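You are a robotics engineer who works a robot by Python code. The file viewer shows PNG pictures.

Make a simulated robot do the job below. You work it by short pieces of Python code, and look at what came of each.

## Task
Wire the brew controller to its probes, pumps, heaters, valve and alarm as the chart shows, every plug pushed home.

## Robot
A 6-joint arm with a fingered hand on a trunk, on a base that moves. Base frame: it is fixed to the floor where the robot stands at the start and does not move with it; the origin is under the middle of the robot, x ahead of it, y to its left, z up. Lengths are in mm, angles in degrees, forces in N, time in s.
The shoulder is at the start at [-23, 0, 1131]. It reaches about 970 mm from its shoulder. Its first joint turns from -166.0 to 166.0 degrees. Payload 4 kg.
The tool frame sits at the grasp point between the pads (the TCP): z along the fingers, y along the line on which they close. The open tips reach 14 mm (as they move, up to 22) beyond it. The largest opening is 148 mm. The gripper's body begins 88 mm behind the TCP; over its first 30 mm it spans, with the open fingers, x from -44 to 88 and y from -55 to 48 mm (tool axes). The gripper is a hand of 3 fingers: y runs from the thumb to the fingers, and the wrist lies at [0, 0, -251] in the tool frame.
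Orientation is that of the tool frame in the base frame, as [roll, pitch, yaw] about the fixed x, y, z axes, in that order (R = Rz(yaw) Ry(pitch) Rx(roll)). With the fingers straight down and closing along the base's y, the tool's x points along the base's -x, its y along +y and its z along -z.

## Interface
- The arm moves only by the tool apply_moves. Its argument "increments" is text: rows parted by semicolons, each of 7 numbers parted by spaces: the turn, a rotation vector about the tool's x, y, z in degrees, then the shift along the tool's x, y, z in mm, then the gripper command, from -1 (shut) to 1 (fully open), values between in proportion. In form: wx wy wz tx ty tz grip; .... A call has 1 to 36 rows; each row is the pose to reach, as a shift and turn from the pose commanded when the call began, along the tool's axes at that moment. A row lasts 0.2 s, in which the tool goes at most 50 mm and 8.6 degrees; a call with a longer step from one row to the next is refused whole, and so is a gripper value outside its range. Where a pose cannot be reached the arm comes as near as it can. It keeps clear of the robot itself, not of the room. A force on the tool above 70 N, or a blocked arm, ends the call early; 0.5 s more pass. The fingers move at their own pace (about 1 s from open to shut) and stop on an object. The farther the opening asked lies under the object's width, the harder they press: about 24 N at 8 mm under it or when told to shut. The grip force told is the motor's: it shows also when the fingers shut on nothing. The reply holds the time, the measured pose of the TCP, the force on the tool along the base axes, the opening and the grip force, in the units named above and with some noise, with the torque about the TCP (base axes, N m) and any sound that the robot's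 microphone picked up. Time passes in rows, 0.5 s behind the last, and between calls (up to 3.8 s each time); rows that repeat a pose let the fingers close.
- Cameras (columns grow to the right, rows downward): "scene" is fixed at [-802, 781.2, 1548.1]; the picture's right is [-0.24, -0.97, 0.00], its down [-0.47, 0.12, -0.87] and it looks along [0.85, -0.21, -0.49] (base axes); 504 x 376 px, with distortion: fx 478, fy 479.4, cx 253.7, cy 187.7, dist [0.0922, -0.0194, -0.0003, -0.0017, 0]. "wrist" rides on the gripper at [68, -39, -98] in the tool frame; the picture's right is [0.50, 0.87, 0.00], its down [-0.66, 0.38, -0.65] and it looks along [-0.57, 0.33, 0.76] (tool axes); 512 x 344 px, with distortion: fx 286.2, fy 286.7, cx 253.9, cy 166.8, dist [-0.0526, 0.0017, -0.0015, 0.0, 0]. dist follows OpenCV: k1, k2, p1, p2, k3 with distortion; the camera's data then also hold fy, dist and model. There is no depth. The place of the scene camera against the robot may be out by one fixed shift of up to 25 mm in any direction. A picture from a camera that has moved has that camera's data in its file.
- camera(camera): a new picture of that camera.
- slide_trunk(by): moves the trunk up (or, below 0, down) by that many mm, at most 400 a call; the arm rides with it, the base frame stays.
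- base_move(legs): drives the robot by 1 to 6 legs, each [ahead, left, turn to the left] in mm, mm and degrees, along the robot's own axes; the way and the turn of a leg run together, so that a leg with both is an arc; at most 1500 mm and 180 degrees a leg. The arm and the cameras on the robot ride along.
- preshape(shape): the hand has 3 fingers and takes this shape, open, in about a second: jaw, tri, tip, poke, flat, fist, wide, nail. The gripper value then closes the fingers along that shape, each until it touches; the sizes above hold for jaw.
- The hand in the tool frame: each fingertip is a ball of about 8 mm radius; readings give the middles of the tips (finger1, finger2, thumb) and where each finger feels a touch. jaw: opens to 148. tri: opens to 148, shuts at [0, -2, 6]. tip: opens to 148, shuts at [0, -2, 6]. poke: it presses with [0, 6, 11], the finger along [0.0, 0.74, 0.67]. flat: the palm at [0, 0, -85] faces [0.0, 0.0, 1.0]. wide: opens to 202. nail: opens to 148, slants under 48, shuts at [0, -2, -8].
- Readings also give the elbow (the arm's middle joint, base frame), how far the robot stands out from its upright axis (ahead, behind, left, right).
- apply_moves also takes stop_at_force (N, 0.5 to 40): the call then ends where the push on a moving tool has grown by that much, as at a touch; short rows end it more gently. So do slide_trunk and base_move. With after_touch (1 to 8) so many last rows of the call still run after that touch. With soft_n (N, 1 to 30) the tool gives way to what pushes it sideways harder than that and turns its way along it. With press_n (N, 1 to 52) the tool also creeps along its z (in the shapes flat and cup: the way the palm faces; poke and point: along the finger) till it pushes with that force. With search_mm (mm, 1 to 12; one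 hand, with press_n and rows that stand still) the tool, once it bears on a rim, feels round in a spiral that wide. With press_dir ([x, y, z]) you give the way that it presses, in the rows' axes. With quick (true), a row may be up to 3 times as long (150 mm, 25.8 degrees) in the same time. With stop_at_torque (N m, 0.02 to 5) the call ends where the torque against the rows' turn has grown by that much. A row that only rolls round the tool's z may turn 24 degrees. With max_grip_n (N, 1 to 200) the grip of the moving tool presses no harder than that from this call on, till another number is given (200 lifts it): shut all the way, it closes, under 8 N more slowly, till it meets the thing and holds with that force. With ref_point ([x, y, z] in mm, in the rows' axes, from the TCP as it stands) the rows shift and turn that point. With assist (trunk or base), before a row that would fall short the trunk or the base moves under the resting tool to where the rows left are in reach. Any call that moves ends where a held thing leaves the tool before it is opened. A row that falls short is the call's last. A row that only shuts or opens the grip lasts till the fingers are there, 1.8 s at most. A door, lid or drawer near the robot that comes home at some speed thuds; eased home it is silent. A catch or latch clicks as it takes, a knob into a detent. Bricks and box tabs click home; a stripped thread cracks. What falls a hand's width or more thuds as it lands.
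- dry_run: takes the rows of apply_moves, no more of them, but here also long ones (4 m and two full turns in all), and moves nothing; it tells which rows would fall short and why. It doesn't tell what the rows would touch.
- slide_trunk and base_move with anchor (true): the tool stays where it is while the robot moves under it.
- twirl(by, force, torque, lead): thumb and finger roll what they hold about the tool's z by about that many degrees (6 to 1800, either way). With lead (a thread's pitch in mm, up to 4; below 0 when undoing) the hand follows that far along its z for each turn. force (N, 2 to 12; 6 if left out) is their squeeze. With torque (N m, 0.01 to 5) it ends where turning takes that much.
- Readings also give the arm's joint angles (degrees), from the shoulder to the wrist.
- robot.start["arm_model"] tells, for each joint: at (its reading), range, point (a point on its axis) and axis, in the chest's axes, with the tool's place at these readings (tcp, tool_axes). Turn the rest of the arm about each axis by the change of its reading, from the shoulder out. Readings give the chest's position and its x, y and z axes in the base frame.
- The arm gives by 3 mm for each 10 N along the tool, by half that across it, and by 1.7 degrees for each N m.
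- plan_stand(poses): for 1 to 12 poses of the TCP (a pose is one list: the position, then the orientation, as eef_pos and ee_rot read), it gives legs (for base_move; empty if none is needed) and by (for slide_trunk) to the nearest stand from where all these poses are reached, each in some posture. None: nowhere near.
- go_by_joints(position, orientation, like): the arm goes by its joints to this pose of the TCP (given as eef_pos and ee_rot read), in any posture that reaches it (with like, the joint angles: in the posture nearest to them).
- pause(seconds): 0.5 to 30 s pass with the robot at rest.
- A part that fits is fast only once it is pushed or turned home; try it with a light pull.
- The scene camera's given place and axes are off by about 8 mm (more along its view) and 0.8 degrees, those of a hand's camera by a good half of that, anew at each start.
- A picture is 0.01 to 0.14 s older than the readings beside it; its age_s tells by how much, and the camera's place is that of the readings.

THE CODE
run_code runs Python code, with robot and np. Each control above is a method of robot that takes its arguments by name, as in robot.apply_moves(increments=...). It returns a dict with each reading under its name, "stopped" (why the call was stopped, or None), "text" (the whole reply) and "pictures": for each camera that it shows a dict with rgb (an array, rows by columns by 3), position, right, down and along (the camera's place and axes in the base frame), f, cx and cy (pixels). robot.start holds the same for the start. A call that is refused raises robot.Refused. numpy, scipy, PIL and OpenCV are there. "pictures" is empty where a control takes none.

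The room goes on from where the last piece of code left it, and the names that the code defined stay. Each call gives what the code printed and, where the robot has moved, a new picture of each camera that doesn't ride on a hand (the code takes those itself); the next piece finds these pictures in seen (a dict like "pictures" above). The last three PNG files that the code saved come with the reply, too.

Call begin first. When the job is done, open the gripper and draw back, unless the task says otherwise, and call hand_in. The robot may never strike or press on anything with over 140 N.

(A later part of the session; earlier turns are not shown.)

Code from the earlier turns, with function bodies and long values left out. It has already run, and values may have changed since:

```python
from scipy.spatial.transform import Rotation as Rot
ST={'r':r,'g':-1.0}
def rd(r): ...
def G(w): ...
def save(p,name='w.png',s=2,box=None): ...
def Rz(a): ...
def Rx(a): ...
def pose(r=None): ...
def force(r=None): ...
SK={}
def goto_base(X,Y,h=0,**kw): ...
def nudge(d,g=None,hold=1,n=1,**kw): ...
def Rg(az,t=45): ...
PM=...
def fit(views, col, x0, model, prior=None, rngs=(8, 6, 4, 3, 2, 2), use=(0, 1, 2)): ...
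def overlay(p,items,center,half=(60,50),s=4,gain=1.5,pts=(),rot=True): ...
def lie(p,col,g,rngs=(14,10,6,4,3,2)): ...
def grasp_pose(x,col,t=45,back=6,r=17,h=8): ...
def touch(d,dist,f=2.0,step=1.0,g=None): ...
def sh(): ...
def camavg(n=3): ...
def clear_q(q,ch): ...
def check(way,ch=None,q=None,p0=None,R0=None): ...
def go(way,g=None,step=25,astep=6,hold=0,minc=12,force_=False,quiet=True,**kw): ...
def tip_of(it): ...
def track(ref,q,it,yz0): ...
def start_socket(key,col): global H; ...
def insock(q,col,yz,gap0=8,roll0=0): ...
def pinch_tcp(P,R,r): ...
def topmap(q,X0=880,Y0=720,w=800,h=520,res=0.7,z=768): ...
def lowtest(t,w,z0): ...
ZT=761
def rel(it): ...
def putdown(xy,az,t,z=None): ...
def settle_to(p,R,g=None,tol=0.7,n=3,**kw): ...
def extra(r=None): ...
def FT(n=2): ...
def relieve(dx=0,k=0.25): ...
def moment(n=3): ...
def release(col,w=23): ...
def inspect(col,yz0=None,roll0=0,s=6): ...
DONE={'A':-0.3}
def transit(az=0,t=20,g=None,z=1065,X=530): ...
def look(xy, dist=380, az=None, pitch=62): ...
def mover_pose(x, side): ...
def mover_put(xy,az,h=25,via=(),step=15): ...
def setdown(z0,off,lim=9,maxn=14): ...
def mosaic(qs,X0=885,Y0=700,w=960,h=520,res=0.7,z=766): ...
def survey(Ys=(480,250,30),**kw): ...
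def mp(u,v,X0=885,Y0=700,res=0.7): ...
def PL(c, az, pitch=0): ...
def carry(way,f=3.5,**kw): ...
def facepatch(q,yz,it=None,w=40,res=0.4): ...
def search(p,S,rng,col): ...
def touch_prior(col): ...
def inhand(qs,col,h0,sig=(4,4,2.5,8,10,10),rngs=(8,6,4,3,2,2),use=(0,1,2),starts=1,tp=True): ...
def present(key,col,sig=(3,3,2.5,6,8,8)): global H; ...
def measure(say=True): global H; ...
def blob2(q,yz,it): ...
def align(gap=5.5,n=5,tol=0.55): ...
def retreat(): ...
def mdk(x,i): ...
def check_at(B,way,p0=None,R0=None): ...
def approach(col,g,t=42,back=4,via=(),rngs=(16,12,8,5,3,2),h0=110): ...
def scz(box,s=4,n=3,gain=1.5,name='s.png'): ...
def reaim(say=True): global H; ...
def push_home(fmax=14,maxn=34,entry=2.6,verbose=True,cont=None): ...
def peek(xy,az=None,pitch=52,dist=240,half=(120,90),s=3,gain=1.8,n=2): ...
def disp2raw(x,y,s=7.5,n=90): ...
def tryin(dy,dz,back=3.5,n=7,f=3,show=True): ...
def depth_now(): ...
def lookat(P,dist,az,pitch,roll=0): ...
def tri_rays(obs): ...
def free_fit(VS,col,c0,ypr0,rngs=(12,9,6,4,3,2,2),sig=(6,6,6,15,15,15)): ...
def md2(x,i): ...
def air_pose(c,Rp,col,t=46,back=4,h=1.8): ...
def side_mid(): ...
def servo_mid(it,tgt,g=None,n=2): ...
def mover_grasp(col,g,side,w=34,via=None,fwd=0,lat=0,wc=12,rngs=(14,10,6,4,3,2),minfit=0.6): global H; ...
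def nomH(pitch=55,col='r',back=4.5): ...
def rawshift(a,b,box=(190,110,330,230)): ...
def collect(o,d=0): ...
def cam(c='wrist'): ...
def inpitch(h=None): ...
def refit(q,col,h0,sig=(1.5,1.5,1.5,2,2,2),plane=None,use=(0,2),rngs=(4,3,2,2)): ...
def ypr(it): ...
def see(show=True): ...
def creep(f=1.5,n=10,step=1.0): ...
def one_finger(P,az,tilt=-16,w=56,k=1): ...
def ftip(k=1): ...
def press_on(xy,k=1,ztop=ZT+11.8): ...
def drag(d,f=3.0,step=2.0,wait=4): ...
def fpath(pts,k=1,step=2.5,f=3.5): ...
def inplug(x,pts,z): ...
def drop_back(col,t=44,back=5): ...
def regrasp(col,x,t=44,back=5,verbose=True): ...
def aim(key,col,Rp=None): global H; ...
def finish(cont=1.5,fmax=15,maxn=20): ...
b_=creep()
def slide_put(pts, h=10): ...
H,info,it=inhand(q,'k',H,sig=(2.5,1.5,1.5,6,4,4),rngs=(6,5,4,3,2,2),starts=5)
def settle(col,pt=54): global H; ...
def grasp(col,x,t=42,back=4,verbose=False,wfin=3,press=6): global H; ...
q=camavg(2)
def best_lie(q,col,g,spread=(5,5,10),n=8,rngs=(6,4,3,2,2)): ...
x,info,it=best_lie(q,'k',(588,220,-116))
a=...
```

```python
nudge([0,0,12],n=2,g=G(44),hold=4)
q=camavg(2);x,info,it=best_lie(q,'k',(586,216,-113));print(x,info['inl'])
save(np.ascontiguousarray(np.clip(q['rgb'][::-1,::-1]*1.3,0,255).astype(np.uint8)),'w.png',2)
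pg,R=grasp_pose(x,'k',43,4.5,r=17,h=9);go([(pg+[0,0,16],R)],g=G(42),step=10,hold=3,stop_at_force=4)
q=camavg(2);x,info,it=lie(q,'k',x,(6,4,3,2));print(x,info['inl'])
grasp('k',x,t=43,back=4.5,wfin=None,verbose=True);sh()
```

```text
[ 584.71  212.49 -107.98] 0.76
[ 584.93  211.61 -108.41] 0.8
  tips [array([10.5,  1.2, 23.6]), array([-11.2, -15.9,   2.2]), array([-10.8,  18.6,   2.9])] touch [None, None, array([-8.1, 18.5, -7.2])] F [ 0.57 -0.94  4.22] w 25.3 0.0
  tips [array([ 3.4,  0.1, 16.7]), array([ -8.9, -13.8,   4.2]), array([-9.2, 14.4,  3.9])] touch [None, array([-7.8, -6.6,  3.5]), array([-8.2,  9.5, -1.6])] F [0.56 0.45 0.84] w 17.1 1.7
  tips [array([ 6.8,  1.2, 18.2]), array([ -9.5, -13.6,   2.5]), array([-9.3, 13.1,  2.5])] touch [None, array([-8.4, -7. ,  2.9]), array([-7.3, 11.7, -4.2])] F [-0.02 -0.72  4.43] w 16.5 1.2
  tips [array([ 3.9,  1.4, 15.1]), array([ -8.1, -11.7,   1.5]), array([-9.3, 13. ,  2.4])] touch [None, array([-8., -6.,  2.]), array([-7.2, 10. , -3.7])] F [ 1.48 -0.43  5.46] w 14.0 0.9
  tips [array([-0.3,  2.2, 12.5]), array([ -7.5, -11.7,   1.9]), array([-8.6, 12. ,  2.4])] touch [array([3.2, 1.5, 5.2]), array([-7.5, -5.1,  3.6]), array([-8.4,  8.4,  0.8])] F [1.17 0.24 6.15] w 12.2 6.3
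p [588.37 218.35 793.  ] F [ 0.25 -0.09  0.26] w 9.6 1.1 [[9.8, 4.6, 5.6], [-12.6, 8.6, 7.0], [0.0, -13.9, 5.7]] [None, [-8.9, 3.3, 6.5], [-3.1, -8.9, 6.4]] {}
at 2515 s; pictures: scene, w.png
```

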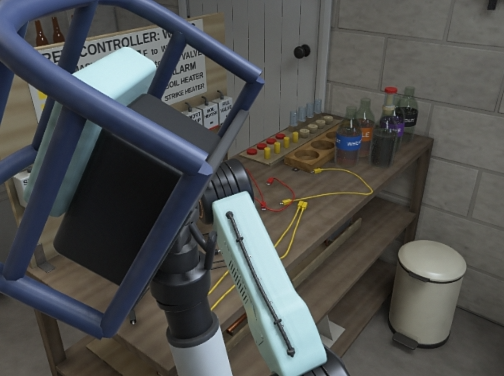

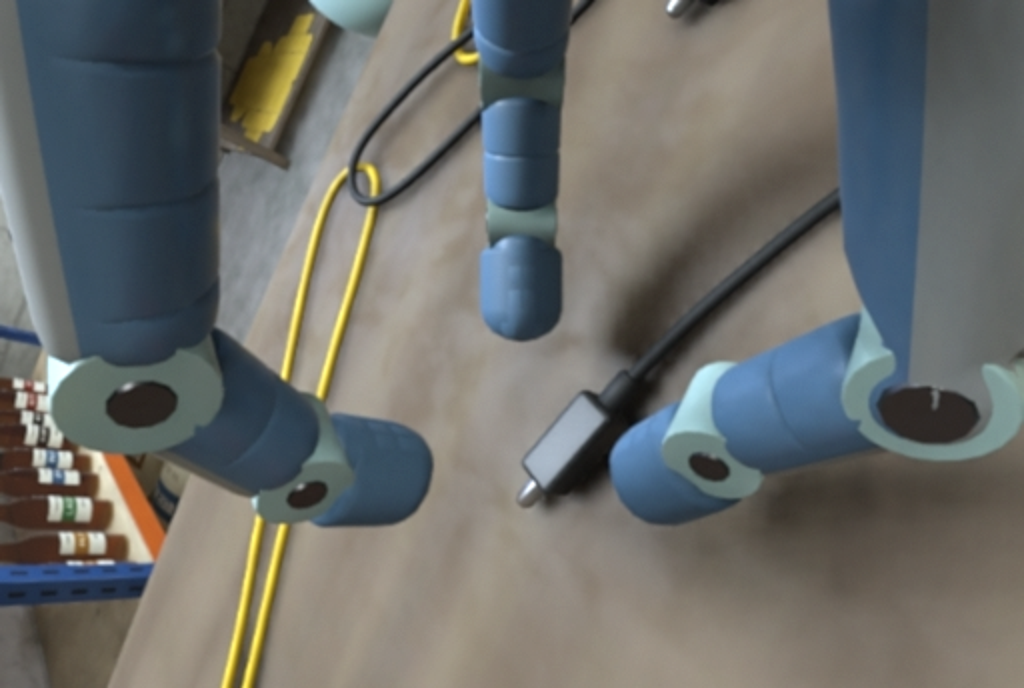

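```python
def grasp(col,x,t=42,back=4,verbose=False,wfin=3,press=6):
    global H
    m=PM[col];dw=(m['W']-12.3)*1.155
    it0=(m,np.array([x[0],x[1],ZT+m['H']/2]),Rz(x[2]));pr=(lambda:rel(it0)) if verbose else (lambda:None)
    pg,R=grasp_pose(x,col,t,back,r=17+dw/2,h=9)
    go([(pg+[0,0,9],R)],g=G(26+dw),step=4,hold=3,stop_at_force=3)
    e=pg-camavg(1)['tcp'];e[2]=0
    if np.linalg.norm(e)>0.8: nudge(e,hold=2)
    touch([0,0,-1],14,2.0)
    def keep(f0):
        for i in range(5):
            f=force()[2]
            if f>f0-1.2: break
            nudge([0,0,-min(1.3,(f0-f)/3)],hold=2)
    nudge([0,0,-1],g=G(19.5+dw),hold=3);pr();keep(press-0.5)
    nudge([0,0,-0.7],g=G(14.5+dw),hold=3);keep(press);pr()
    cmd=10+dw;nudge([0,0,-0.7],g=G(cmd),hold=4);pr()
    for i in range(2):
        r=ST['r']
        if r['grip_force']>=12.5 or cmd<3.5: break
        cmd=max(min(cmd-3.05,r['grip_width']-5.3),0.3);nudge([0,0,-0.3],g=G(cmd),hold=4);pr()
    p,Rm=pose();H=(Rm.T@(it0[1]-p),Rm.T@it0[2])
    nudge([0,0,18],n=6,hold=2);pr()
    if wfin is not None:
        w=ST['r']['grip_width'];c2=max(min(cmd-3.05,w-10),0.3)
        if cmd-c2>3: nudge([0,0,0],g=G(c2),hold=5)
x,a=drop_back('k')
a=regrasp('k',x,t=43,back=4.5);save(a,'g.png',s=1.0)
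```

```text
[ 586.16  209.32 -119.2 ] 0.63
[ 585.76  209.   -119.2 ] 0.59
  tips [array([ 7.5,  0.1, 20.2]), array([ -8.3, -13.2,   5.8]), array([-8.2, 13.5,  4.7])] touch [None, array([-8.1, -6.2,  4.9]), array([-7. ,  7.1,  4.8])] F [0.43 0.28 0.13] w 17.4 1.1
  tips [array([ 6.8,  1.1, 17.2]), array([ -8.5, -13.4,   2. ]), array([-9.2, 14.1,  2.5])] touch [None, array([-8.5, -5.8,  2.2]), array([-6.7, 12.5, -5.2])] F [ 1.42 -2.01  6.28] w 13.9 0.1
  tips [array([-2.6,  0.6, 12.9]), array([ -6.4, -13.3,   2.7]), array([-8.6, 11.2,  2.5])] touch [array([ 2.2, -1.8,  4.6]), array([-8.4, -7. ,  2.7]), array([-8.2,  5.1,  1.2])] F [1.05 0.34 5.89] w 12.2 6.6
  tips [array([-3.8,  0.2, 12.6]), array([ -6.9, -12.8,   4.1]), array([-8.5, 10.5,  3.5])] touch [array([-0.4, -1.6,  4.6]), array([-7.4, -7.7,  3.6]), array([-7.7,  5.4,  2.9])] F [0.8  0.07 6.34] w 12.0 16.0
  tips [array([-6.5,  0.1, 27.8]), array([ -7.7, -12.9,  20.3]), array([-10.2,  10.2,  19.9])] touch [array([-3.7, -4.8, 19.8]), array([-8.2, -7.3, 19. ]), array([-9.2,  4.9, 19.3])] F [ 0.03 -0.05 -0.19] w 9.8 7.1
pitch 52.5 [ 0.9 -0.5 -0.   5.4 -1.1  4. ] 0.36 23
  tips [array([-12.8,   2.9,   9.6]), array([-10.1,  -7.9,   5.1]), array([-11.7,  11. ,   2. ])] touch [None, array([-7.4, -4.7,  2. ]), array([-9.8,  6.5,  1.2])] F [ 0.05  0.1  -0.03] w 6.5 17.0
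at 2540 s; pictures: scene, g.png
```

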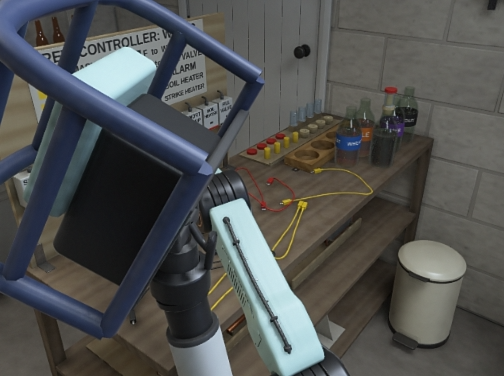

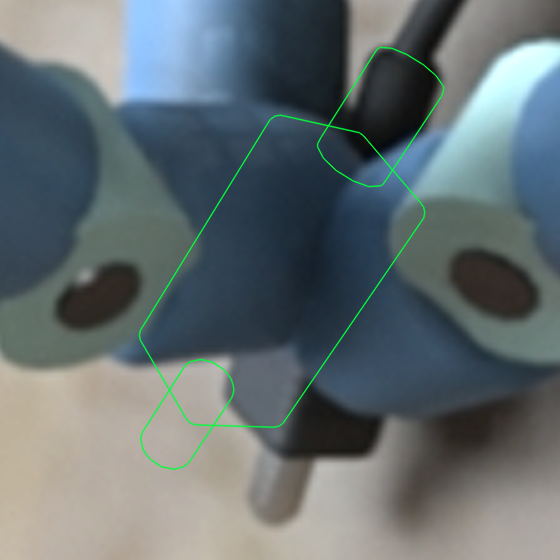

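```python
def grasp(col,x,t=42,back=4,verbose=False,wfin=3,press=5,w1=23,w2=11):
    global H
    m=PM[col];dw=(m['W']-12.3)*1.155
    it0=(m,np.array([x[0],x[1],ZT+m['H']/2]),Rz(x[2]));pr=(lambda:rel(it0)) if verbose else (lambda:None)
    pg,R=grasp_pose(x,col,t,back,r=17+dw/2,h=9)
    go([(pg+[0,0,9],R)],g=G(w1+dw),step=4,hold=3,stop_at_force=3)
    e=pg-camavg(1)['tcp'];e[2]=0
    if np.linalg.norm(e)>0.8: nudge(e,hold=2)
    touch([0,0,-1],14,2.0)
    for i in range(5):
        f=force()[2]
        if f>press-1.5: break
        nudge([0,0,-min(1.3,(press-f)/3)],hold=2)
    pr()
    nudge([0,0,-2.2],n=2,g=G(w2+dw),hold=4);pr()
    p,Rm=pose();H=(Rm.T@(it0[1]-p),Rm.T@it0[2])
    nudge([0,0,18],n=6,hold=2);pr()
    if wfin is not None:
        w=ST['r']['grip_width'];c2=max(min(w2+dw-3.05,w-(7 if w<12.5+dw else 11)),0.3)
        nudge([0,0,0],g=G(c2),hold=5)
def drop_back(col,g=None):
    c=pose()[0]+pose()[1]@H[0];az=Rot.from_matrix(pose()[1]@H[1]).as_euler('ZYX',degrees=True)[0]
    nudge([0,0,-4],n=2,stop_at_force=2);touch([0,0,-1],24,1.5)
    dw=(PM[col]['W']-12.3)*1.155
    nudge([0,0,1],g=G(27+dw),hold=3);nudge([0,0,20],n=3,g=G(44),hold=3)
    q=camavg(2);x,info,it=best_lie(q,col,(c[0],c[1],az) if g is None else g,n=12);print(x,info['inl'])
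    return x,overlay(q,[it],it[1],(100,80),4)
x,a=drop_back('k',x);save(a,s=0.8)
a=regrasp('k',x,t=43,back=4.5);save(a,'g.png',s=1.0)
```

```text
[ 588.88  206.8  -115.96] 0.93
[ 589.55  206.98 -115.89] 0.7
  tips [array([10.9,  1.5, 23.1]), array([-11.3, -16. ,   2.6]), array([-11.3,  18.1,   3. ])] touch [None, None, array([-7.7, 16.1, -6.8])] F [ 0.78 -0.58  4.1 ] w 22.4 0.0
  tips [array([-0.8,  1.3, 12.7]), array([ -8.2, -13.9,   2.3]), array([-8.1, 10.4,  2.9])] touch [None, array([-7.6, -8.3,  2.5]), array([-6.3,  7.3, -0.8])] F [0.55 0.29 2.95] w 10.4 1.8
  tips [array([ 4.1, -0. , 30.6]), array([ -8.9, -13.6,  17.4]), array([-10.1,  12. ,  17.8])] touch [None, array([-8.9, -7.8, 17.9]), array([-9.3,  6.5, 18.1])] F [ 0.16  0.28 -0.18] w 9.4 0.5
pitch 58.0 [ 0.5  1.  -1.8 -3.3  4.1  4.2] 0.89 33
  tips [array([-10.6,   1. ,  11.3]), array([-10.2, -11.7,   4. ]), array([-9.6, 12. ,  3.2])] touch [array([-5.3, -1.4,  3.7]), array([-9.9, -5.7,  3. ]), array([-8.7,  6.6,  3. ])] F [ 0.06  0.18 -0.12] w 8.1 17.2
at 2559 s; pictures: scene, w.png, g.png
```

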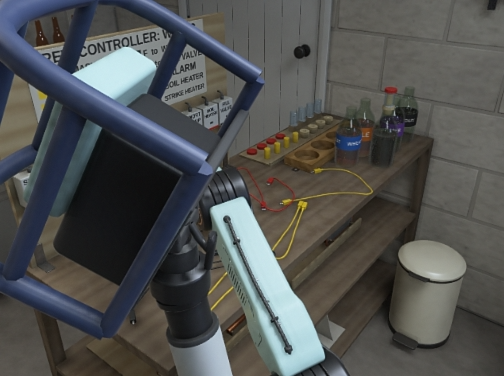

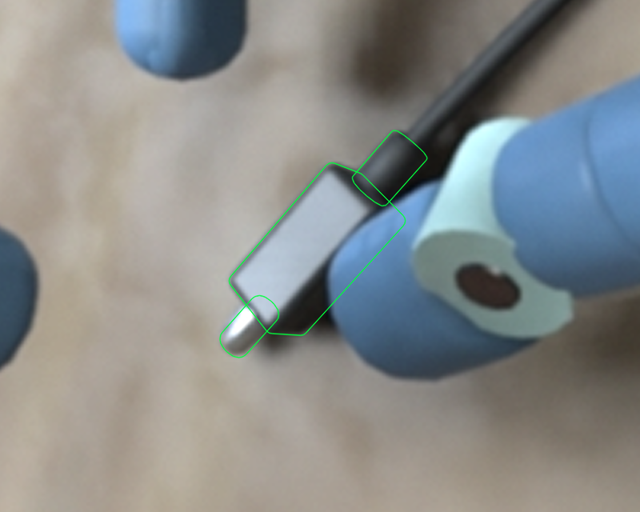

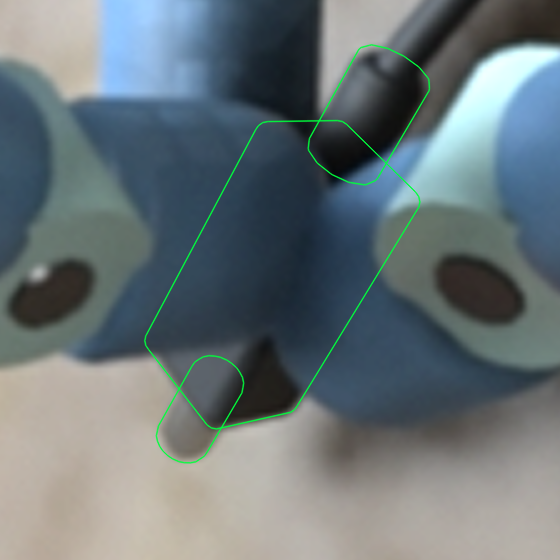

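```python
carry([PL((590,215,830),-110,10),PL((590,270,890),-50,10)],quiet=False)
goto_base(30,400,anchor=True);sh()
carry([PL((640,310,900),-10,5),PL((740,300,885),0,0)],quiet=False);sh()
scz((120,110,290,260),5)
q=cam();save(np.ascontiguousarray(np.clip(q['rgb'][::-1,::-1]*1.5,0,255).astype(np.uint8)),'w.png',2)
```

```text
{'air': 594, 'amber': 723, 'stout': 836, 'pale': 616, 'wheat': 512, 'panel': 118, 'table': 40, 'lim': 5, 'j6': 14, 'err': np.float64(0.3), 'q': array([ 34.,   4., 107., -34.,  15., 115.])}
base [ 28.76 402.33  -0.35]
p [583.79 278.51 904.9 ] F [-0.25 -0.82  0.  ] w 7.1 17.0 [[-0.1, 1.6, -0.2], [-6.6, 9.4, 4.6], [-0.3, -8.6, 4.1]] [None, [-6.7, 4.7, 9.7], [-1.3, -5.2, 8.3]] {}
{'air': 616, 'amber': 756, 'stout': 867, 'pale': 658, 'wheat': 556, 'panel': 121, 'table': 117, 'lim': 14, 'j6': 0, 'err': np.float64(0.3), 'q': array([ 11.,  13.,  98., -76.,  -9., 137.])}
Traceback (most recent call last):
  File "code241", line 3, in <module>
    carry([PL((640,310,900),-10,5),PL((740,300,885),0,0)],quiet=False);sh()
    ~~~~~^^^^^^^^^^^^^^^^^^^^^^^^^^^^^^^^^^^^^^^^^^^^^^^^^^^^^^^^^^^^^
  File "code108", line 7, in carry
    r=go(way,step=12,astep=4,stop_at_force=f,**kw)
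  File "code66", line 31, in go
    if (bad or not t.startswith('every row')) and not force_: raise RuntimeError(str((w,t)))
                                                              ^^^^^^^^^^^^^^^^^^^^^^^^^^^^^^
RuntimeError: ({'air': 616, 'amber': 756, 'stout': 867, 'pale': 658, 'wheat': 556, 'panel': 121, 'table': 117, 'lim': 14, 'j6': 0, 'err': np.float64(0.3), 'q': array([ 11.,  13.,  98., -76.,  -9., 137.])}, 'every row is in reach')
at 2570 s; pictures: scene
```

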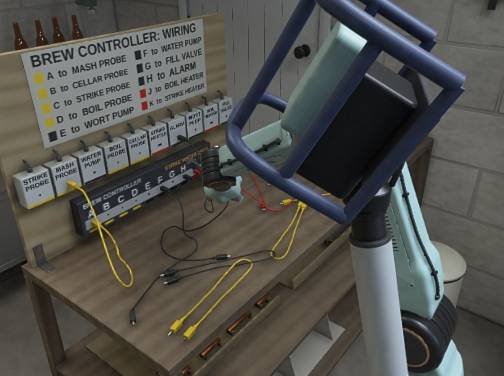

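```python
q=cam();save(overlay(q,[],q['tcp'],(100,80),4),'w.png',1)
p,R=pose();R2=Rg(-50,40)
go([((585,265,815),R2)],step=12,astep=4,stop_at_force=3,quiet=False);sh()
q=cam();save(overlay(q,[],q['tcp'],(100,80),4),'w2.png',1)
```

```text
{'air': 624, 'amber': 756, 'stout': 869, 'pale': 653, 'wheat': 549, 'panel': 211, 'table': 48, 'lim': 13, 'j6': 34, 'err': np.float64(0.0), 'q': array([  1.,   9., 108., -58.,  34., 154.])}
p [583.54 265.71 812.1 ] F [-0.86  0.03  0.2 ] w 7.1 16.9 [[-0.1, 1.6, -0.2], [-6.6, 9.4, 4.6], [-0.3, -8.6, 4.1]] [None, [-7.1, 4.6, 10.4], [-1.7, -4.8, 7.3]] {}
at 2575 s; pictures: scene, w.png, w2.png
```

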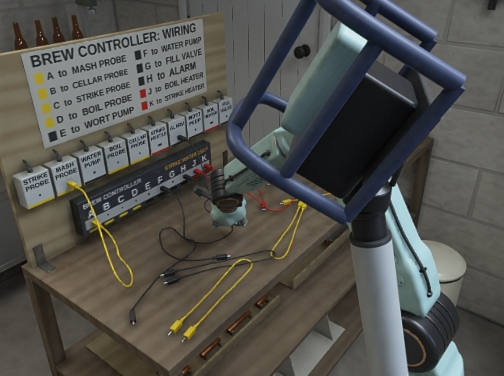

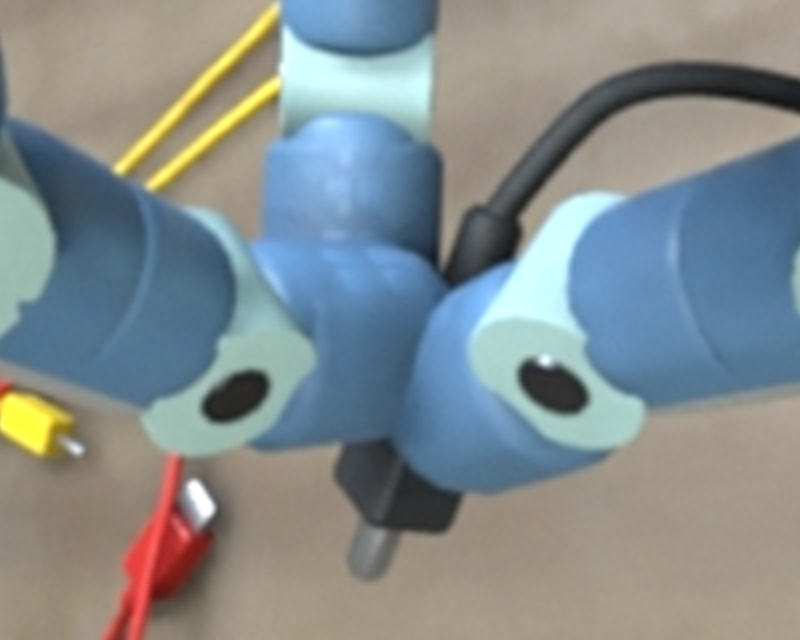

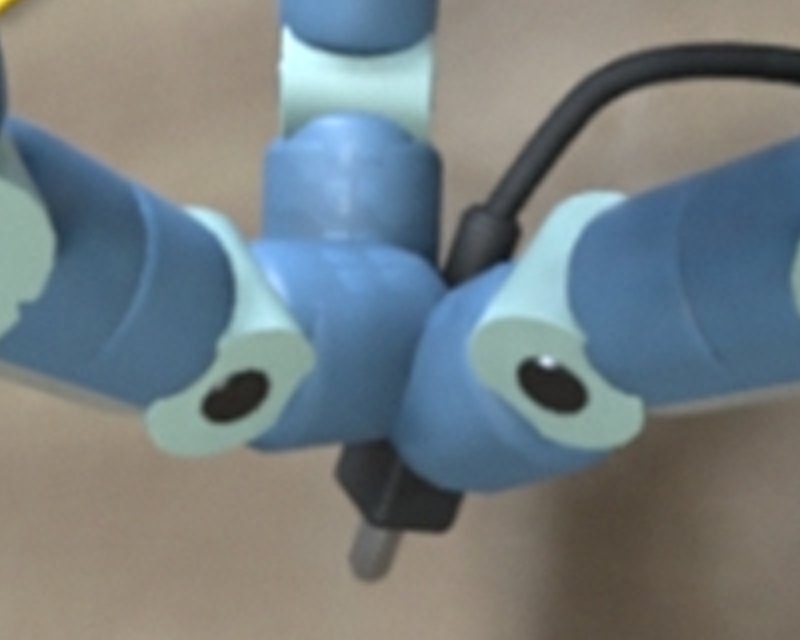

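```python
go([((585,265,800),Rg(-55,50))],step=8,astep=4,stop_at_force=2)
touch([0,0,-1],30,1.2);sh()
nudge([0,0,1],g=G(30),hold=3);nudge([0,0,35],n=3,g=G(70),hold=3)
q=camavg(2);x,info,it=best_lie(q,'k',(583,255,-90),spread=(10,10,25),n=25,rngs=(10,6,4,3,2));print(x,info['inl']);save(overlay(q,[it],it[1],(150,110),3),s=1)
```

```text
Traceback (most recent call last):
  File "code243", line 1, in <module>
    go([((585,265,800),Rg(-55,50))],step=8,astep=4,stop_at_force=2)
    ~~^^^^^^^^^^^^^^^^^^^^^^^^^^^^^^^^^^^^^^^^^^^^^^^^^^^^^^^^^^^^^
  File "code66", line 31, in go
    if (bad or not t.startswith('every row')) and not force_: raise RuntimeError(str((w,t)))
                                                              ^^^^^^^^^^^^^^^^^^^^^^^^^^^^^^
RuntimeError: ({'air': 628, 'amber': 760, 'stout': 873, 'pale': 657, 'wheat': 553, 'panel': 214, 'table': 27, 'lim': -9, 'j6': 37, 'err': np.float64(0.1), 'q': array([ -3.,  13., 111., -79.,  42., 181.])}, 'would fall short: row 1 (row 1: joint 6 at its end (1 is at the shoulder); short by 4.0 mm and 3.0 degrees; another posture of the arm reaches the last pose; with assist the robot looks for a place from which the rows are in reach)')
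at 2575 s; pictures: scene
```

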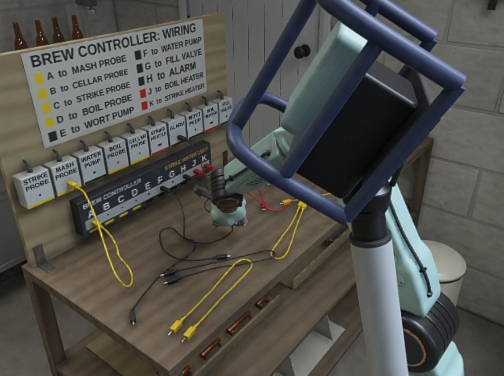

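```python
nudge([0,0,-12],n=3,stop_at_force=2)
touch([0,0,-1],30,1.2);sh()
nudge([0,0,-3],n=3,g=G(30),hold=3);nudge([0,0,35],n=3,g=G(70),hold=3)
q=camavg(2);x,info,it=best_lie(q,'k',(583,255,-90),spread=(10,10,25),n=25,rngs=(10,6,4,3,2));print(x,info['inl']);save(overlay(q,[it],it[1],(150,110),3),s=1)
```

```text
p [584.92 264.4  788.5 ] F [-0.88 -0.33 -0.8 ] w 7.1 16.7 [[-0.1, 1.6, -0.2], [-6.6, 9.4, 4.6], [-0.3, -8.6, 4.1]] [None, [-6.5, 5.3, 9.4], [-1.7, -5.8, 8.5]] {}
[595.01 259.52 -83.49] 0.75
at 2582 s; pictures: scene, w.png
```

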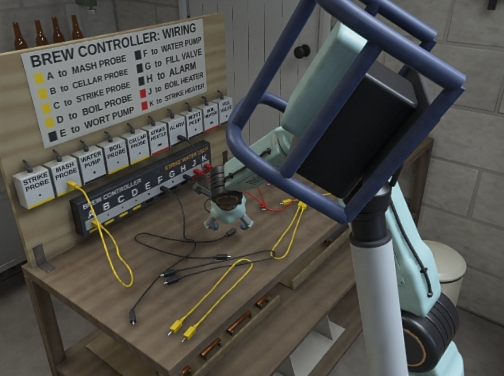

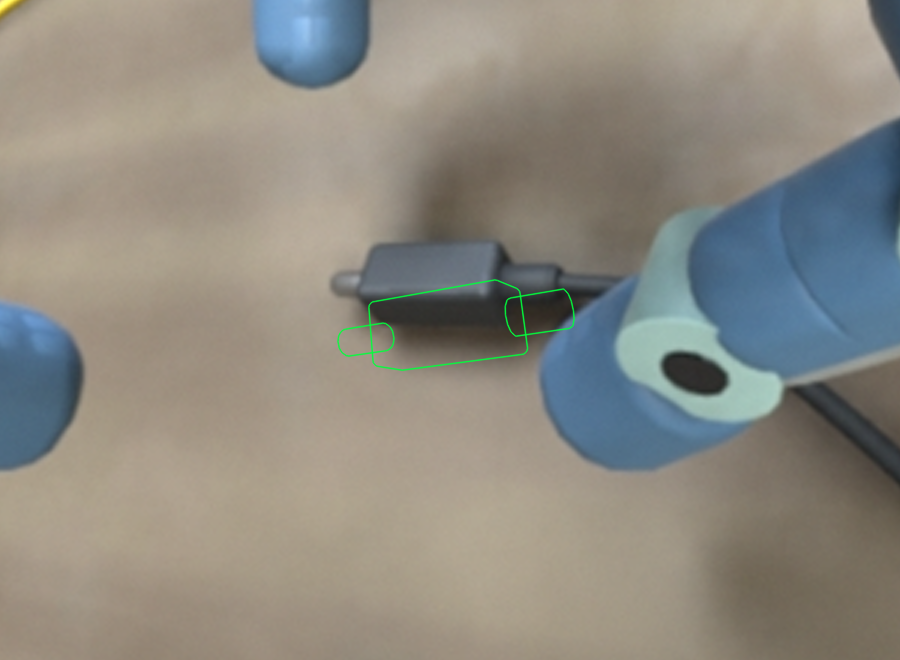

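```python
x,info,it=best_lie(q,'k',(583,258,-95),spread=(3,3,6),n=10);print(x,info['inl'])
pg,R=grasp_pose(x,'k',43,4.5,r=17,h=9)
for B in((100,520),(100,600),(60,600)):
    print(B,check_at(B,[(pg+[0,0,70],R),(pg,R)]))
nudge([0,0,50],n=2)
goto_base(90,610,anchor=True)
x,a=approach('k',x,t=43,back=4.5,h0=70,rngs=(8,5,3,2));save(a,s=1.0)
def grasp2(col,x,t=43,back=4.5,verbose=True,w1=24,w2=10,gapz=0.6,dz=1.6,wfin=3):
    global H
    m=PM[col];dw=(m['W']-12.3)*1.155
    it0=(m,np.array([x[0],x[1],ZT+m['H']/2]),Rz(x[2]));pr=(lambda:rel(it0)) if verbose else (lambda:None)
    pg,R=grasp_pose(x,col,t,back,r=17+dw/2,h=9)
    go([(pg+[0,0,9],R)],g=G(w1+dw),step=4,hold=3,stop_at_force=3)
    e=pg-camavg(1)['tcp'];e[2]=0
    if np.linalg.norm(e)>0.8: nudge(e,hold=2)
    touch([0,0,-1],14,2.0);pr()
    nudge([0,0,gapz],hold=2);pr()
    nudge([0,0,-dz],n=2,g=G(w2+dw),hold=4);pr()
    p,Rm=pose();H=(Rm.T@(it0[1]-p),Rm.T@it0[2])
    nudge([0,0,18],n=6,hold=2);pr();sh()
grasp2('k',x)
```

```text
[587.76 257.91 -90.31] 0.63
(100, 520) {'panel': 142, 'table': 11, 'lim': -4, 'j6': 38, 'err': np.float64(0.0), 'q': array([ 10.,  18., 101., -53.,  53., 177.])}
(100, 600) {'panel': 141, 'table': 11, 'lim': 3, 'j6': 36, 'err': np.float64(0.0), 'q': array([ 19.,  21.,  97., -53.,  48., 169.])}
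(60, 600) {'panel': 169, 'table': 11, 'lim': 6, 'j6': 37, 'err': np.float64(0.0), 'q': array([ 18.,  26.,  87., -50.,  51., 165.])}
base [ 90.28 602.63  -0.05]
far [588.87 259.17 -81.15] 0.43 0.5
Traceback (most recent call last):
  File "code245", line 7, in <module>
    x,a=approach('k',x,t=43,back=4.5,h0=70,rngs=(8,5,3,2));save(a,s=1.0)
        ~~~~~~~~^^^^^^^^^^^^^^^^^^^^^^^^^^^^^^^^^^^^^^^^^^
  File "code128", line 8, in approach
    if info['inl']<0.55: save(a,s=1.3);raise RuntimeError('poor fit')
                                       ^^^^^^^^^^^^^^^^^^^^^^^^^^^^^^
RuntimeError: poor fit
at 2590 s; pictures: scene, w.png
```

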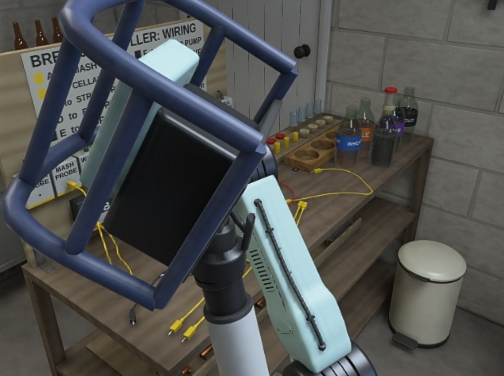

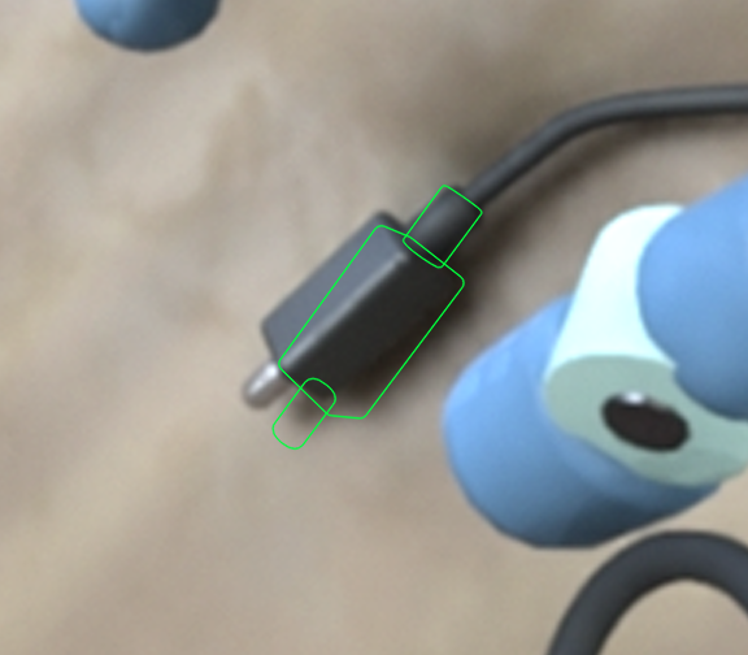

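```python
def lie_r(q,col,g,rolls=(0,-20,20),rngs=(8,6,4,3,2,2),spread=(3,3,6),n=4):
    m=PM[col];rs=np.random.RandomState(0);best=None
    def md(x,i):
        r=np.radians(x[3]);return m,np.array([x[0],x[1],ZT+(m['H']/2-1.2)*abs(np.cos(r))+(m['W']/2-1.2)*abs(np.sin(r))+1.2]),Rz(x[2])@Rx(x[3])
    for ro in rolls:
        for k in range(n):
            x0=np.r_[np.array(g[:3],float)+(rs.randn(3)*spread if k else 0),ro+0.1]
            try: x,info=fit([q],col,x0,md,prior=lambda x:[0.02*x[3]],rngs=rngs,use=(0,2))
            except Exception: continue
            s=info['inl']*min(1,info['n']/35)-0.1*info['mad']
            if best is None or s>best[0]: best=(s,x,info)
    return best[1],best[2],md(best[1],0)
q=camavg(2);x,info,it=lie_r(q,'k',(583,258,-92));print(x,info['inl']);a=overlay(q,[it],it[1],(80,70),4)
pg,R=grasp_pose(x[:3],'k',43,6,r=17,h=9);go([(pg+[0,0,16],R)],g=G(42),step=10,hold=3,stop_at_force=4)
def grasp2(col,x,t=43,back=4.5,verbose=True,w1=24,w2=10,gapz=0.6,dz=1.6,wfin=3):
    global H
    m=PM[col];dw=(m['W']-12.3)*1.155
    it0=(m,np.array([x[0],x[1],ZT+m['H']/2]),Rz(x[2]));pr=(lambda:rel(it0)) if verbose else (lambda:None)
    pg,R=grasp_pose(x,col,t,back,r=17+dw/2,h=9)
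    go([(pg+[0,0,9],R)],g=G(w1+dw),step=4,hold=3,stop_at_force=3)
    e=pg-camavg(1)['tcp'];e[2]=0
    if np.linalg.norm(e)>0.8: nudge(e,hold=2)
    touch([0,0,-1],14,2.0);pr()
    nudge([0,0,gapz],hold=2);pr()
    nudge([0,0,-dz],n=2,g=G(w2+dw),hold=4);pr()
    p,Rm=pose();H=(Rm.T@(it0[1]-p),Rm.T@it0[2])
    nudge([0,0,18],n=6,hold=2);pr();sh()
grasp2('k',x[:3],back=6,w1=27)
q=camavg(2);save(np.hstack([a,overlay(q,[],q['tcp'],(80,70),4)]),s=1)
```

```text
[585.71 259.24 -92.96  34.66] 1.0
  tips [array([14.2,  0.2, 25.3]), array([-10.7, -17.9,   3. ]), array([-9.7, 19.8,  4.4])] touch [None, None, array([-6.4, 18.7, -6.8])] F [-0.91  0.45  0.  ] w 26.9 0.1
  tips [array([14.5, -0.3, 26.1]), array([-10.4, -18.4,   3.8]), array([-9.6, 19.7,  4.7])] touch [None, None, None] F [-0.18 -0.47  0.1 ] w 27.7 0.2
  tips [array([-1.1,  0.5, 15.2]), array([ -4.6, -10.8,   7.2]), array([-7.3, 11.7,  4.3])] touch [None, array([-6.1, -6.8,  6.9]), array([-6. ,  5.6,  4. ])] F [ 0.18  0.24 -0.13] w 13.5 8.9
  tips [array([-4.2,  1.2, 32.1]), array([ -7.6, -10.1,  23.1]), array([-8.5, 13. , 21.8])] touch [array([-3.2,  3.9, 25.5]), array([-7.6, -5.8, 24.2]), array([-8.2,  8.1, 20.6])] F [-0.34  0.12 -0.1 ] w 14.5 12.0
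p [586.94 265.87 797.5 ] F [-0.34  0.12 -0.1 ] w 14.5 12.0 [[2.6, 1.1, 0.6], [-10.5, 6.7, 4.9], [-0.3, -14.1, 5.3]] [[0.7, -3.0, 6.1], [-7.7, 3.3, 4.0], [-3.3, -10.2, 6.3]] {}
at 2602 s; pictures: scene, w.png
```

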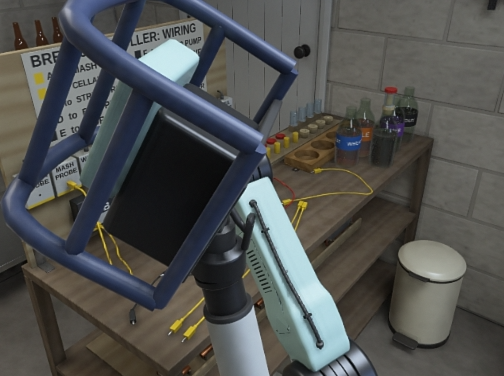

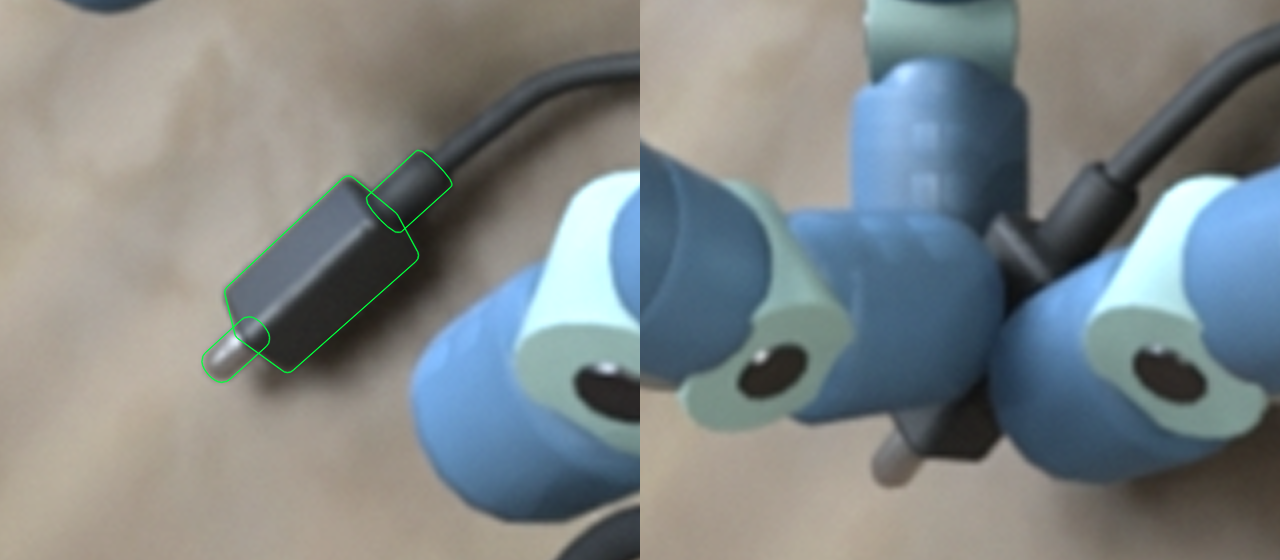

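```python
nudge([0,0,0],g=G(4),hold=5);sh();a=settle('k',pt=53);save(a,'g.png',s=1.1);rd(robot.pause(seconds=4));sh()
```

```text
p [586.88 265.79 797.4 ] F [-0.15  0.19 -0.19] w 13.9 23.6 [[0.2, -0.6, -2.6], [-10.2, 5.2, 4.5], [-0.3, -14.1, 5.3]] [[-1.5, -5.1, 5.4], [-6.9, 1.6, 4.1], [-1.4, -9.6, 5.0]] {}
pitch 55.5 [-1.7  0.3 -0.6  0.6  2.5  0.3] 1.0 33
  tips [array([-10. ,  -0.4,  12.9]), array([ -7.7, -10.8,   4. ]), array([-7.5, 10.9,  2.4])] touch [array([-4.7,  2.3,  4.7]), array([-6.8, -6.4,  4.3]), array([-7. ,  6.3,  3.2])] F [0.01 0.17 0.02] w 13.9 24.4
p [586.88 265.79 797.4 ] F [ 0.07  0.19 -0.19] w 14.2 24.1 [[0.2, -0.6, -2.6], [-10.2, 5.2, 4.5], [-0.3, -14.1, 5.3]] [[-0.4, -5.4, 5.9], [-8.1, 2.1, 5.4], [-2.4, -9.6, 5.3]] {}
at 2608 s; pictures: scene, g.png
```

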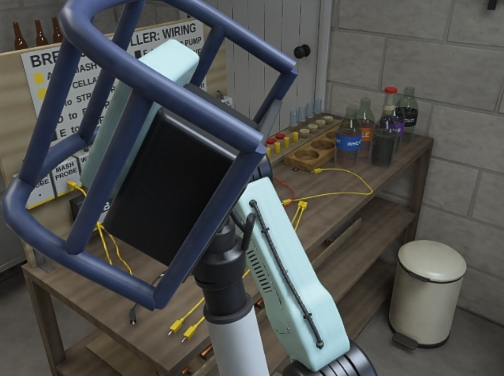

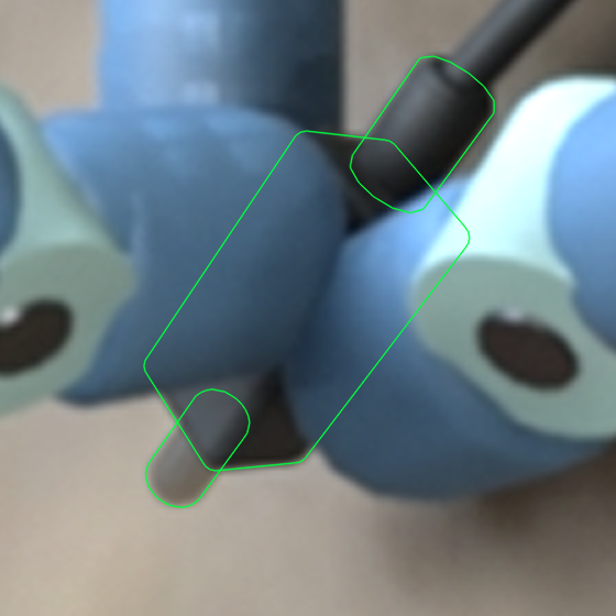

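```python
carry([PL((575,265,830),-88,15),PL((570,290,890),-40,30)],quiet=False)
goto_base(30,420,anchor=True);sh()
carry([PL((620,310,900),5,28),PL((740,300,885),0,8)],quiet=False);sh()
scz((120,110,290,260),5)
q=cam();save(np.ascontiguousarray(np.clip(q['rgb'][::-1,::-1]*1.5,0,255).astype(np.uint8)),'w.png',2)
```

```text
{'air': 636, 'amber': 769, 'stout': 882, 'pale': 665, 'wheat': 561, 'panel': 176, 'table': 52, 'lim': 12, 'j6': 38, 'err': np.float64(0.0), 'q': array([36.,  5., 94.,  7., 44., 63.])}
base [ 29.37 426.58   0.25]
p [567.86 290.12 904.8 ] F [-0.83  0.89 -1.1 ] w 14.1 23.9 [[2.1, -0.1, -1.3], [-9.4, 7.1, 5.4], [0.6, -12.4, 4.7]] [[-0.6, -3.8, 6.0], [-7.7, 2.0, 5.5], [-2.1, -9.1, 4.2]] {}
{'air': 617, 'amber': 757, 'stout': 868, 'pale': 657, 'wheat': 555, 'panel': 109, 'table': 126, 'lim': 52, 'j6': 21, 'err': np.float64(0.0), 'q': array([15., 17., 85., 36., 21., 19.])}
p [734.15 296.25 898.3 ] F [-0.1 -0.3  0.1] w 14.1 24.1 [[2.1, -0.1, -1.3], [-9.4, 7.1, 5.4], [0.6, -12.4, 4.7]] [[-2.5, -3.8, 6.5], [-8.3, 2.9, 5.1], [-2.0, -8.7, 3.6]] {}
at 2625 s; pictures: scene, s.png, w.png
```

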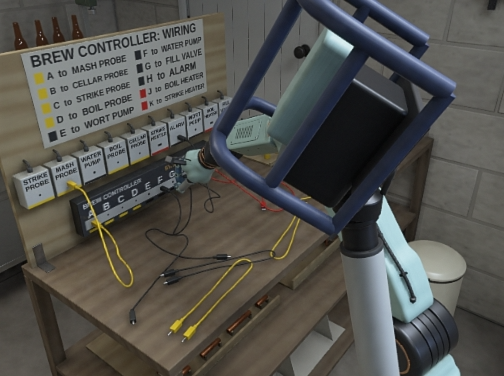

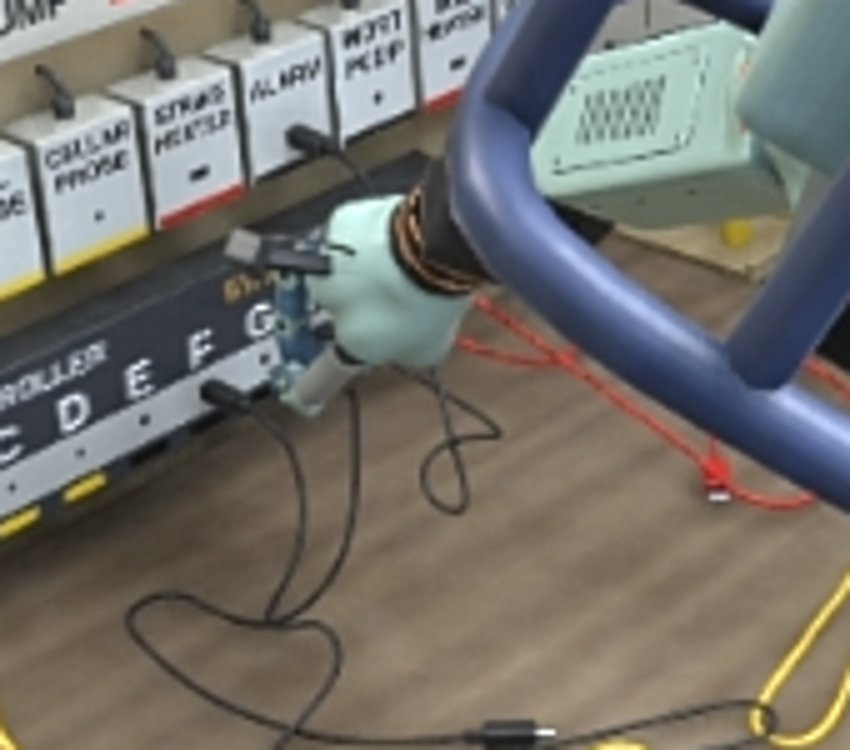

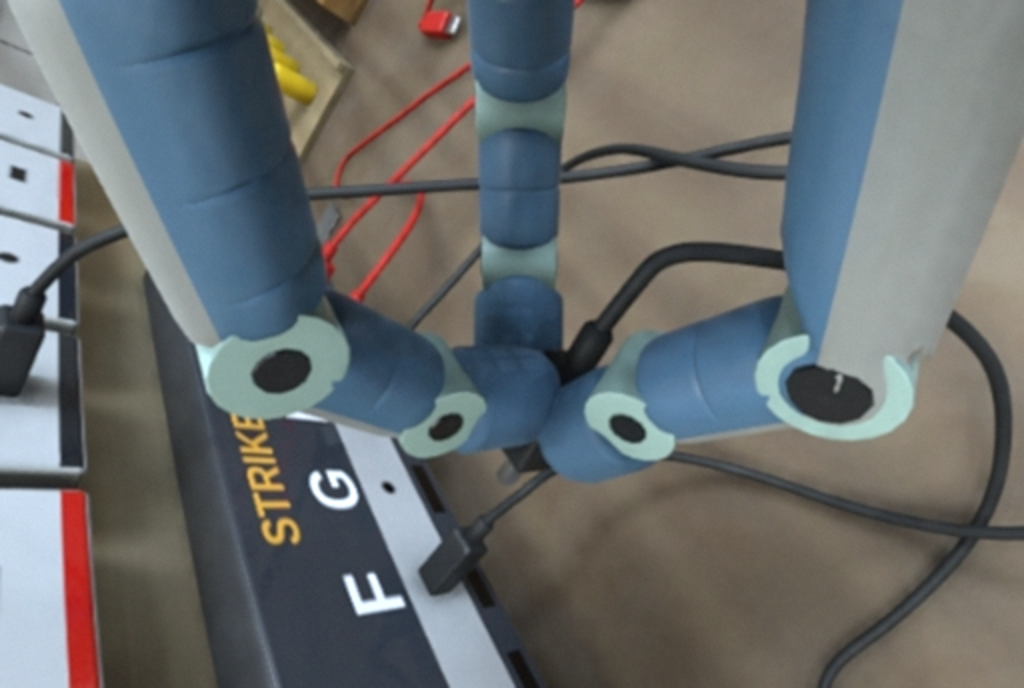

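```python
carry([PL((785,270,875),0,3),PL((795,226,850),0,0)],quiet=False);sh()
a=aim('G','k');b_=creep();save(a,'a.png',s=1.2);save(b_,s=1.1)
q=cam();save(np.ascontiguousarray(np.clip(q['rgb'][::-1,::-1]*1.5,0,255).astype(np.uint8)),'f.png',1.6)
```

```text
{'air': 545, 'amber': 678, 'stout': 791, 'pale': 574, 'wheat': 471, 'panel': 60, 'table': 84, 'lim': 64, 'j6': 19, 'err': np.float64(0.0), 'q': array([ 21.,  29.,  76.,  70.,  20., -16.])}
STOPPED: stopped in row 10: the held thing left the tool; the commanded pose is now the measured one
Traceback (most recent call last):
  File "code249", line 1, in <module>
    carry([PL((785,270,875),0,3),PL((795,226,850),0,0)],quiet=False);sh()
    ~~~~~^^^^^^^^^^^^^^^^^^^^^^^^^^^^^^^^^^^^^^^^^^^^^^^^^^^^^^^^^^^
  File "code108", line 8, in carry
    if r['stopped']: raise RuntimeError('snag %s %s'%(pose()[0],force()))
                     ^^^^^^^^^^^^^^^^^^^^^^^^^^^^^^^^^^^^^^^^^^^^^^^^^^^^
RuntimeError: snag [783.57 240.6  868.  ] [-1.18 -0.23 -0.4 ]
at 2629 s; pictures: scene
```

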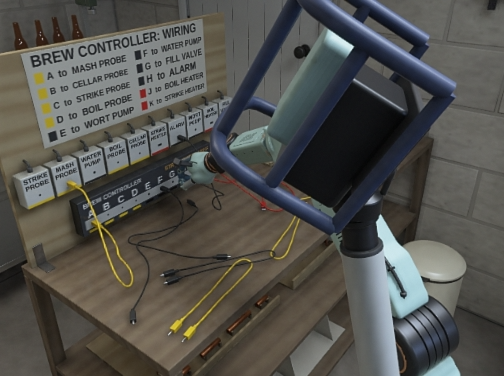

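```python
sh();print(ST['r']['text'][:900])
q=cam();save(np.ascontiguousarray(np.clip(q['rgb'][::-1,::-1]*1.6,0,255).astype(np.uint8)),'f.png',2)
scz((110,130,270,300),5)
```

```text
p [783.57 240.6  868.  ] F [-1.18 -0.23 -0.4 ] w 8.4 18.5 [[4.7, 2.6, 2.5], [-5.3, 3.0, 3.0], [0.2, -8.0, 3.4]] None {'heard': 'thud'}
t: 2629.3
eef_pos: [474.6, 668.3, 868.0]
ee_rot: [144.2, -44.4, 82.5]
ft_force: [-0.8, -0.9, -0.4]
torque: [0.0, 0.02, 0.04]
grip_width: 8.4
grip_force: 18.5
shape: tip
fingertips: [[4.7, 2.6, 2.5], [-5.3, 3.0, 3.0], [0.2, -8.0, 3.4]]
joint angles: [19.3, 26.8, 0.0, 77.0, 63.8, 19.3, -10.3]
elbow: [0.4, 454.8, 1137.6]
joints allow a turn about the tool's z of: [180.0, -160.0]
trunk travel left (down, up): [-31.0, 286.0]
robot x, y, heading: [-236.7, 356.0, 37.8]
stands out: [772.0, 312.0, 379.0, 260.0]
chest position: [-271.8, 327.0, 883.3]
chest axes: [[0.7703, 0.5902, -0.2412], [-0.6082, 0.7938, -0.0001], [0.1914, 0.1468, 0.9705]]
heard: thud
stops so far: 1
stopped in row 10: the held thing left the tool; the commanded pose is now the measured one
at 2630 s; pictures: f.png, s.png
```

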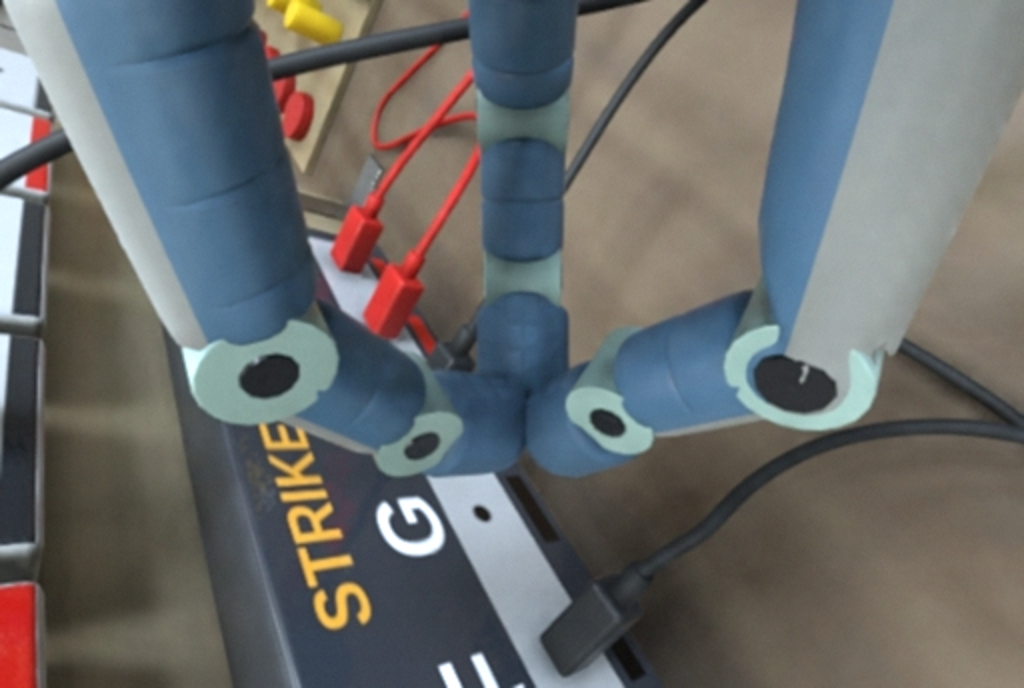

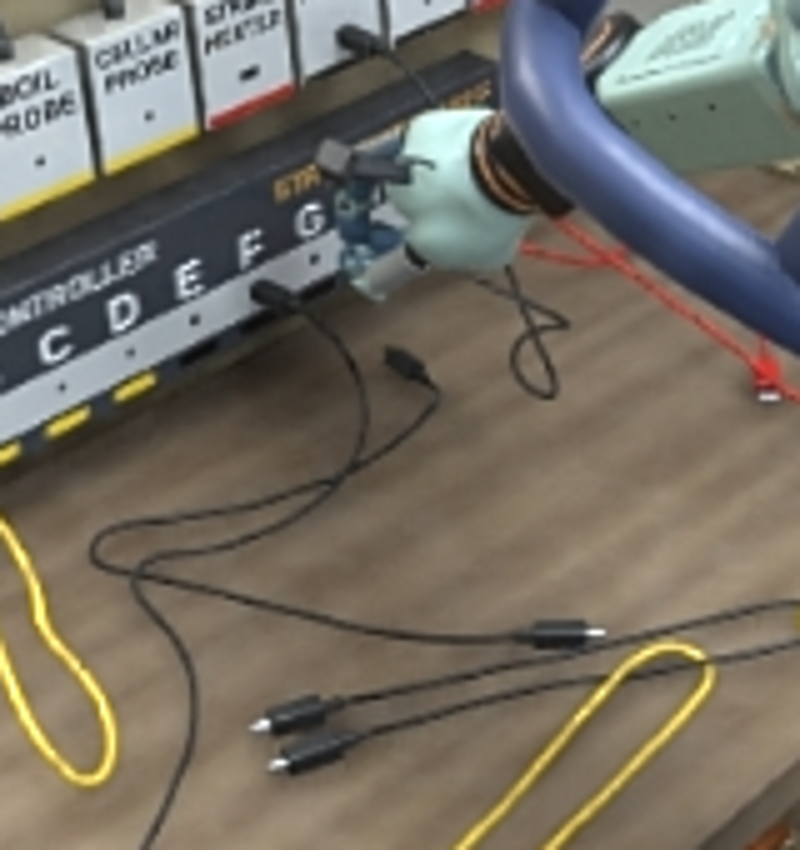

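```python
p,R=pose()
go([(p+[-20,45,15],R),(p+[-110,80,90],R)],g=G(20),step=12,stop_at_force=3)
go([((600,330,1040),Rg(0,20))],g=G(60),step=30)
goto_base(70,370)
it0=DONE['ALARM'][1];print(it0[1],ypr(it0))
pg,R=air_pose(it0[1],np.eye(3),'k',t=48,back=4.5,h=1.5)
go([(pg-60*R[:,2]+[0,0,30],R),(pg-22*R[:,2]+[0,0,12],R)],g=G(55),step=15,hold=3,stop_at_force=3,quiet=False)
q=camavg(3);xi,info,it=insock(q,'k',SK['ALARM'],0,0);print(xi,info['inl']);rel(it);save(overlay(q,[it],it[1],(100,80),4),s=1)
```

```text
base [ 66.89 367.59  -0.25]
[837.8  185.23 963.59] [ 0.5 -2.5 -5.4]
{'air': 544, 'amber': 682, 'stout': 790, 'pale': 580, 'wheat': 486, 'panel': 30, 'table': 230, 'lim': 43, 'j6': 43, 'err': np.float64(0.3), 'q': array([20., 24., 56., 27., 43., 30.])}
[  0.22 184.72 964.91   0.47  -2.6   -4.87] 1.0
  tips [array([ 8.8, -6.7, 60.1]), array([-29.3, -34. ,  21.1]), array([-30. ,  27.9,  25.3])] touch [None, None, None] F [ 0.12 -0.18  0.19] w 54.8 0.0
at 2650 s; pictures: scene, w.png
```

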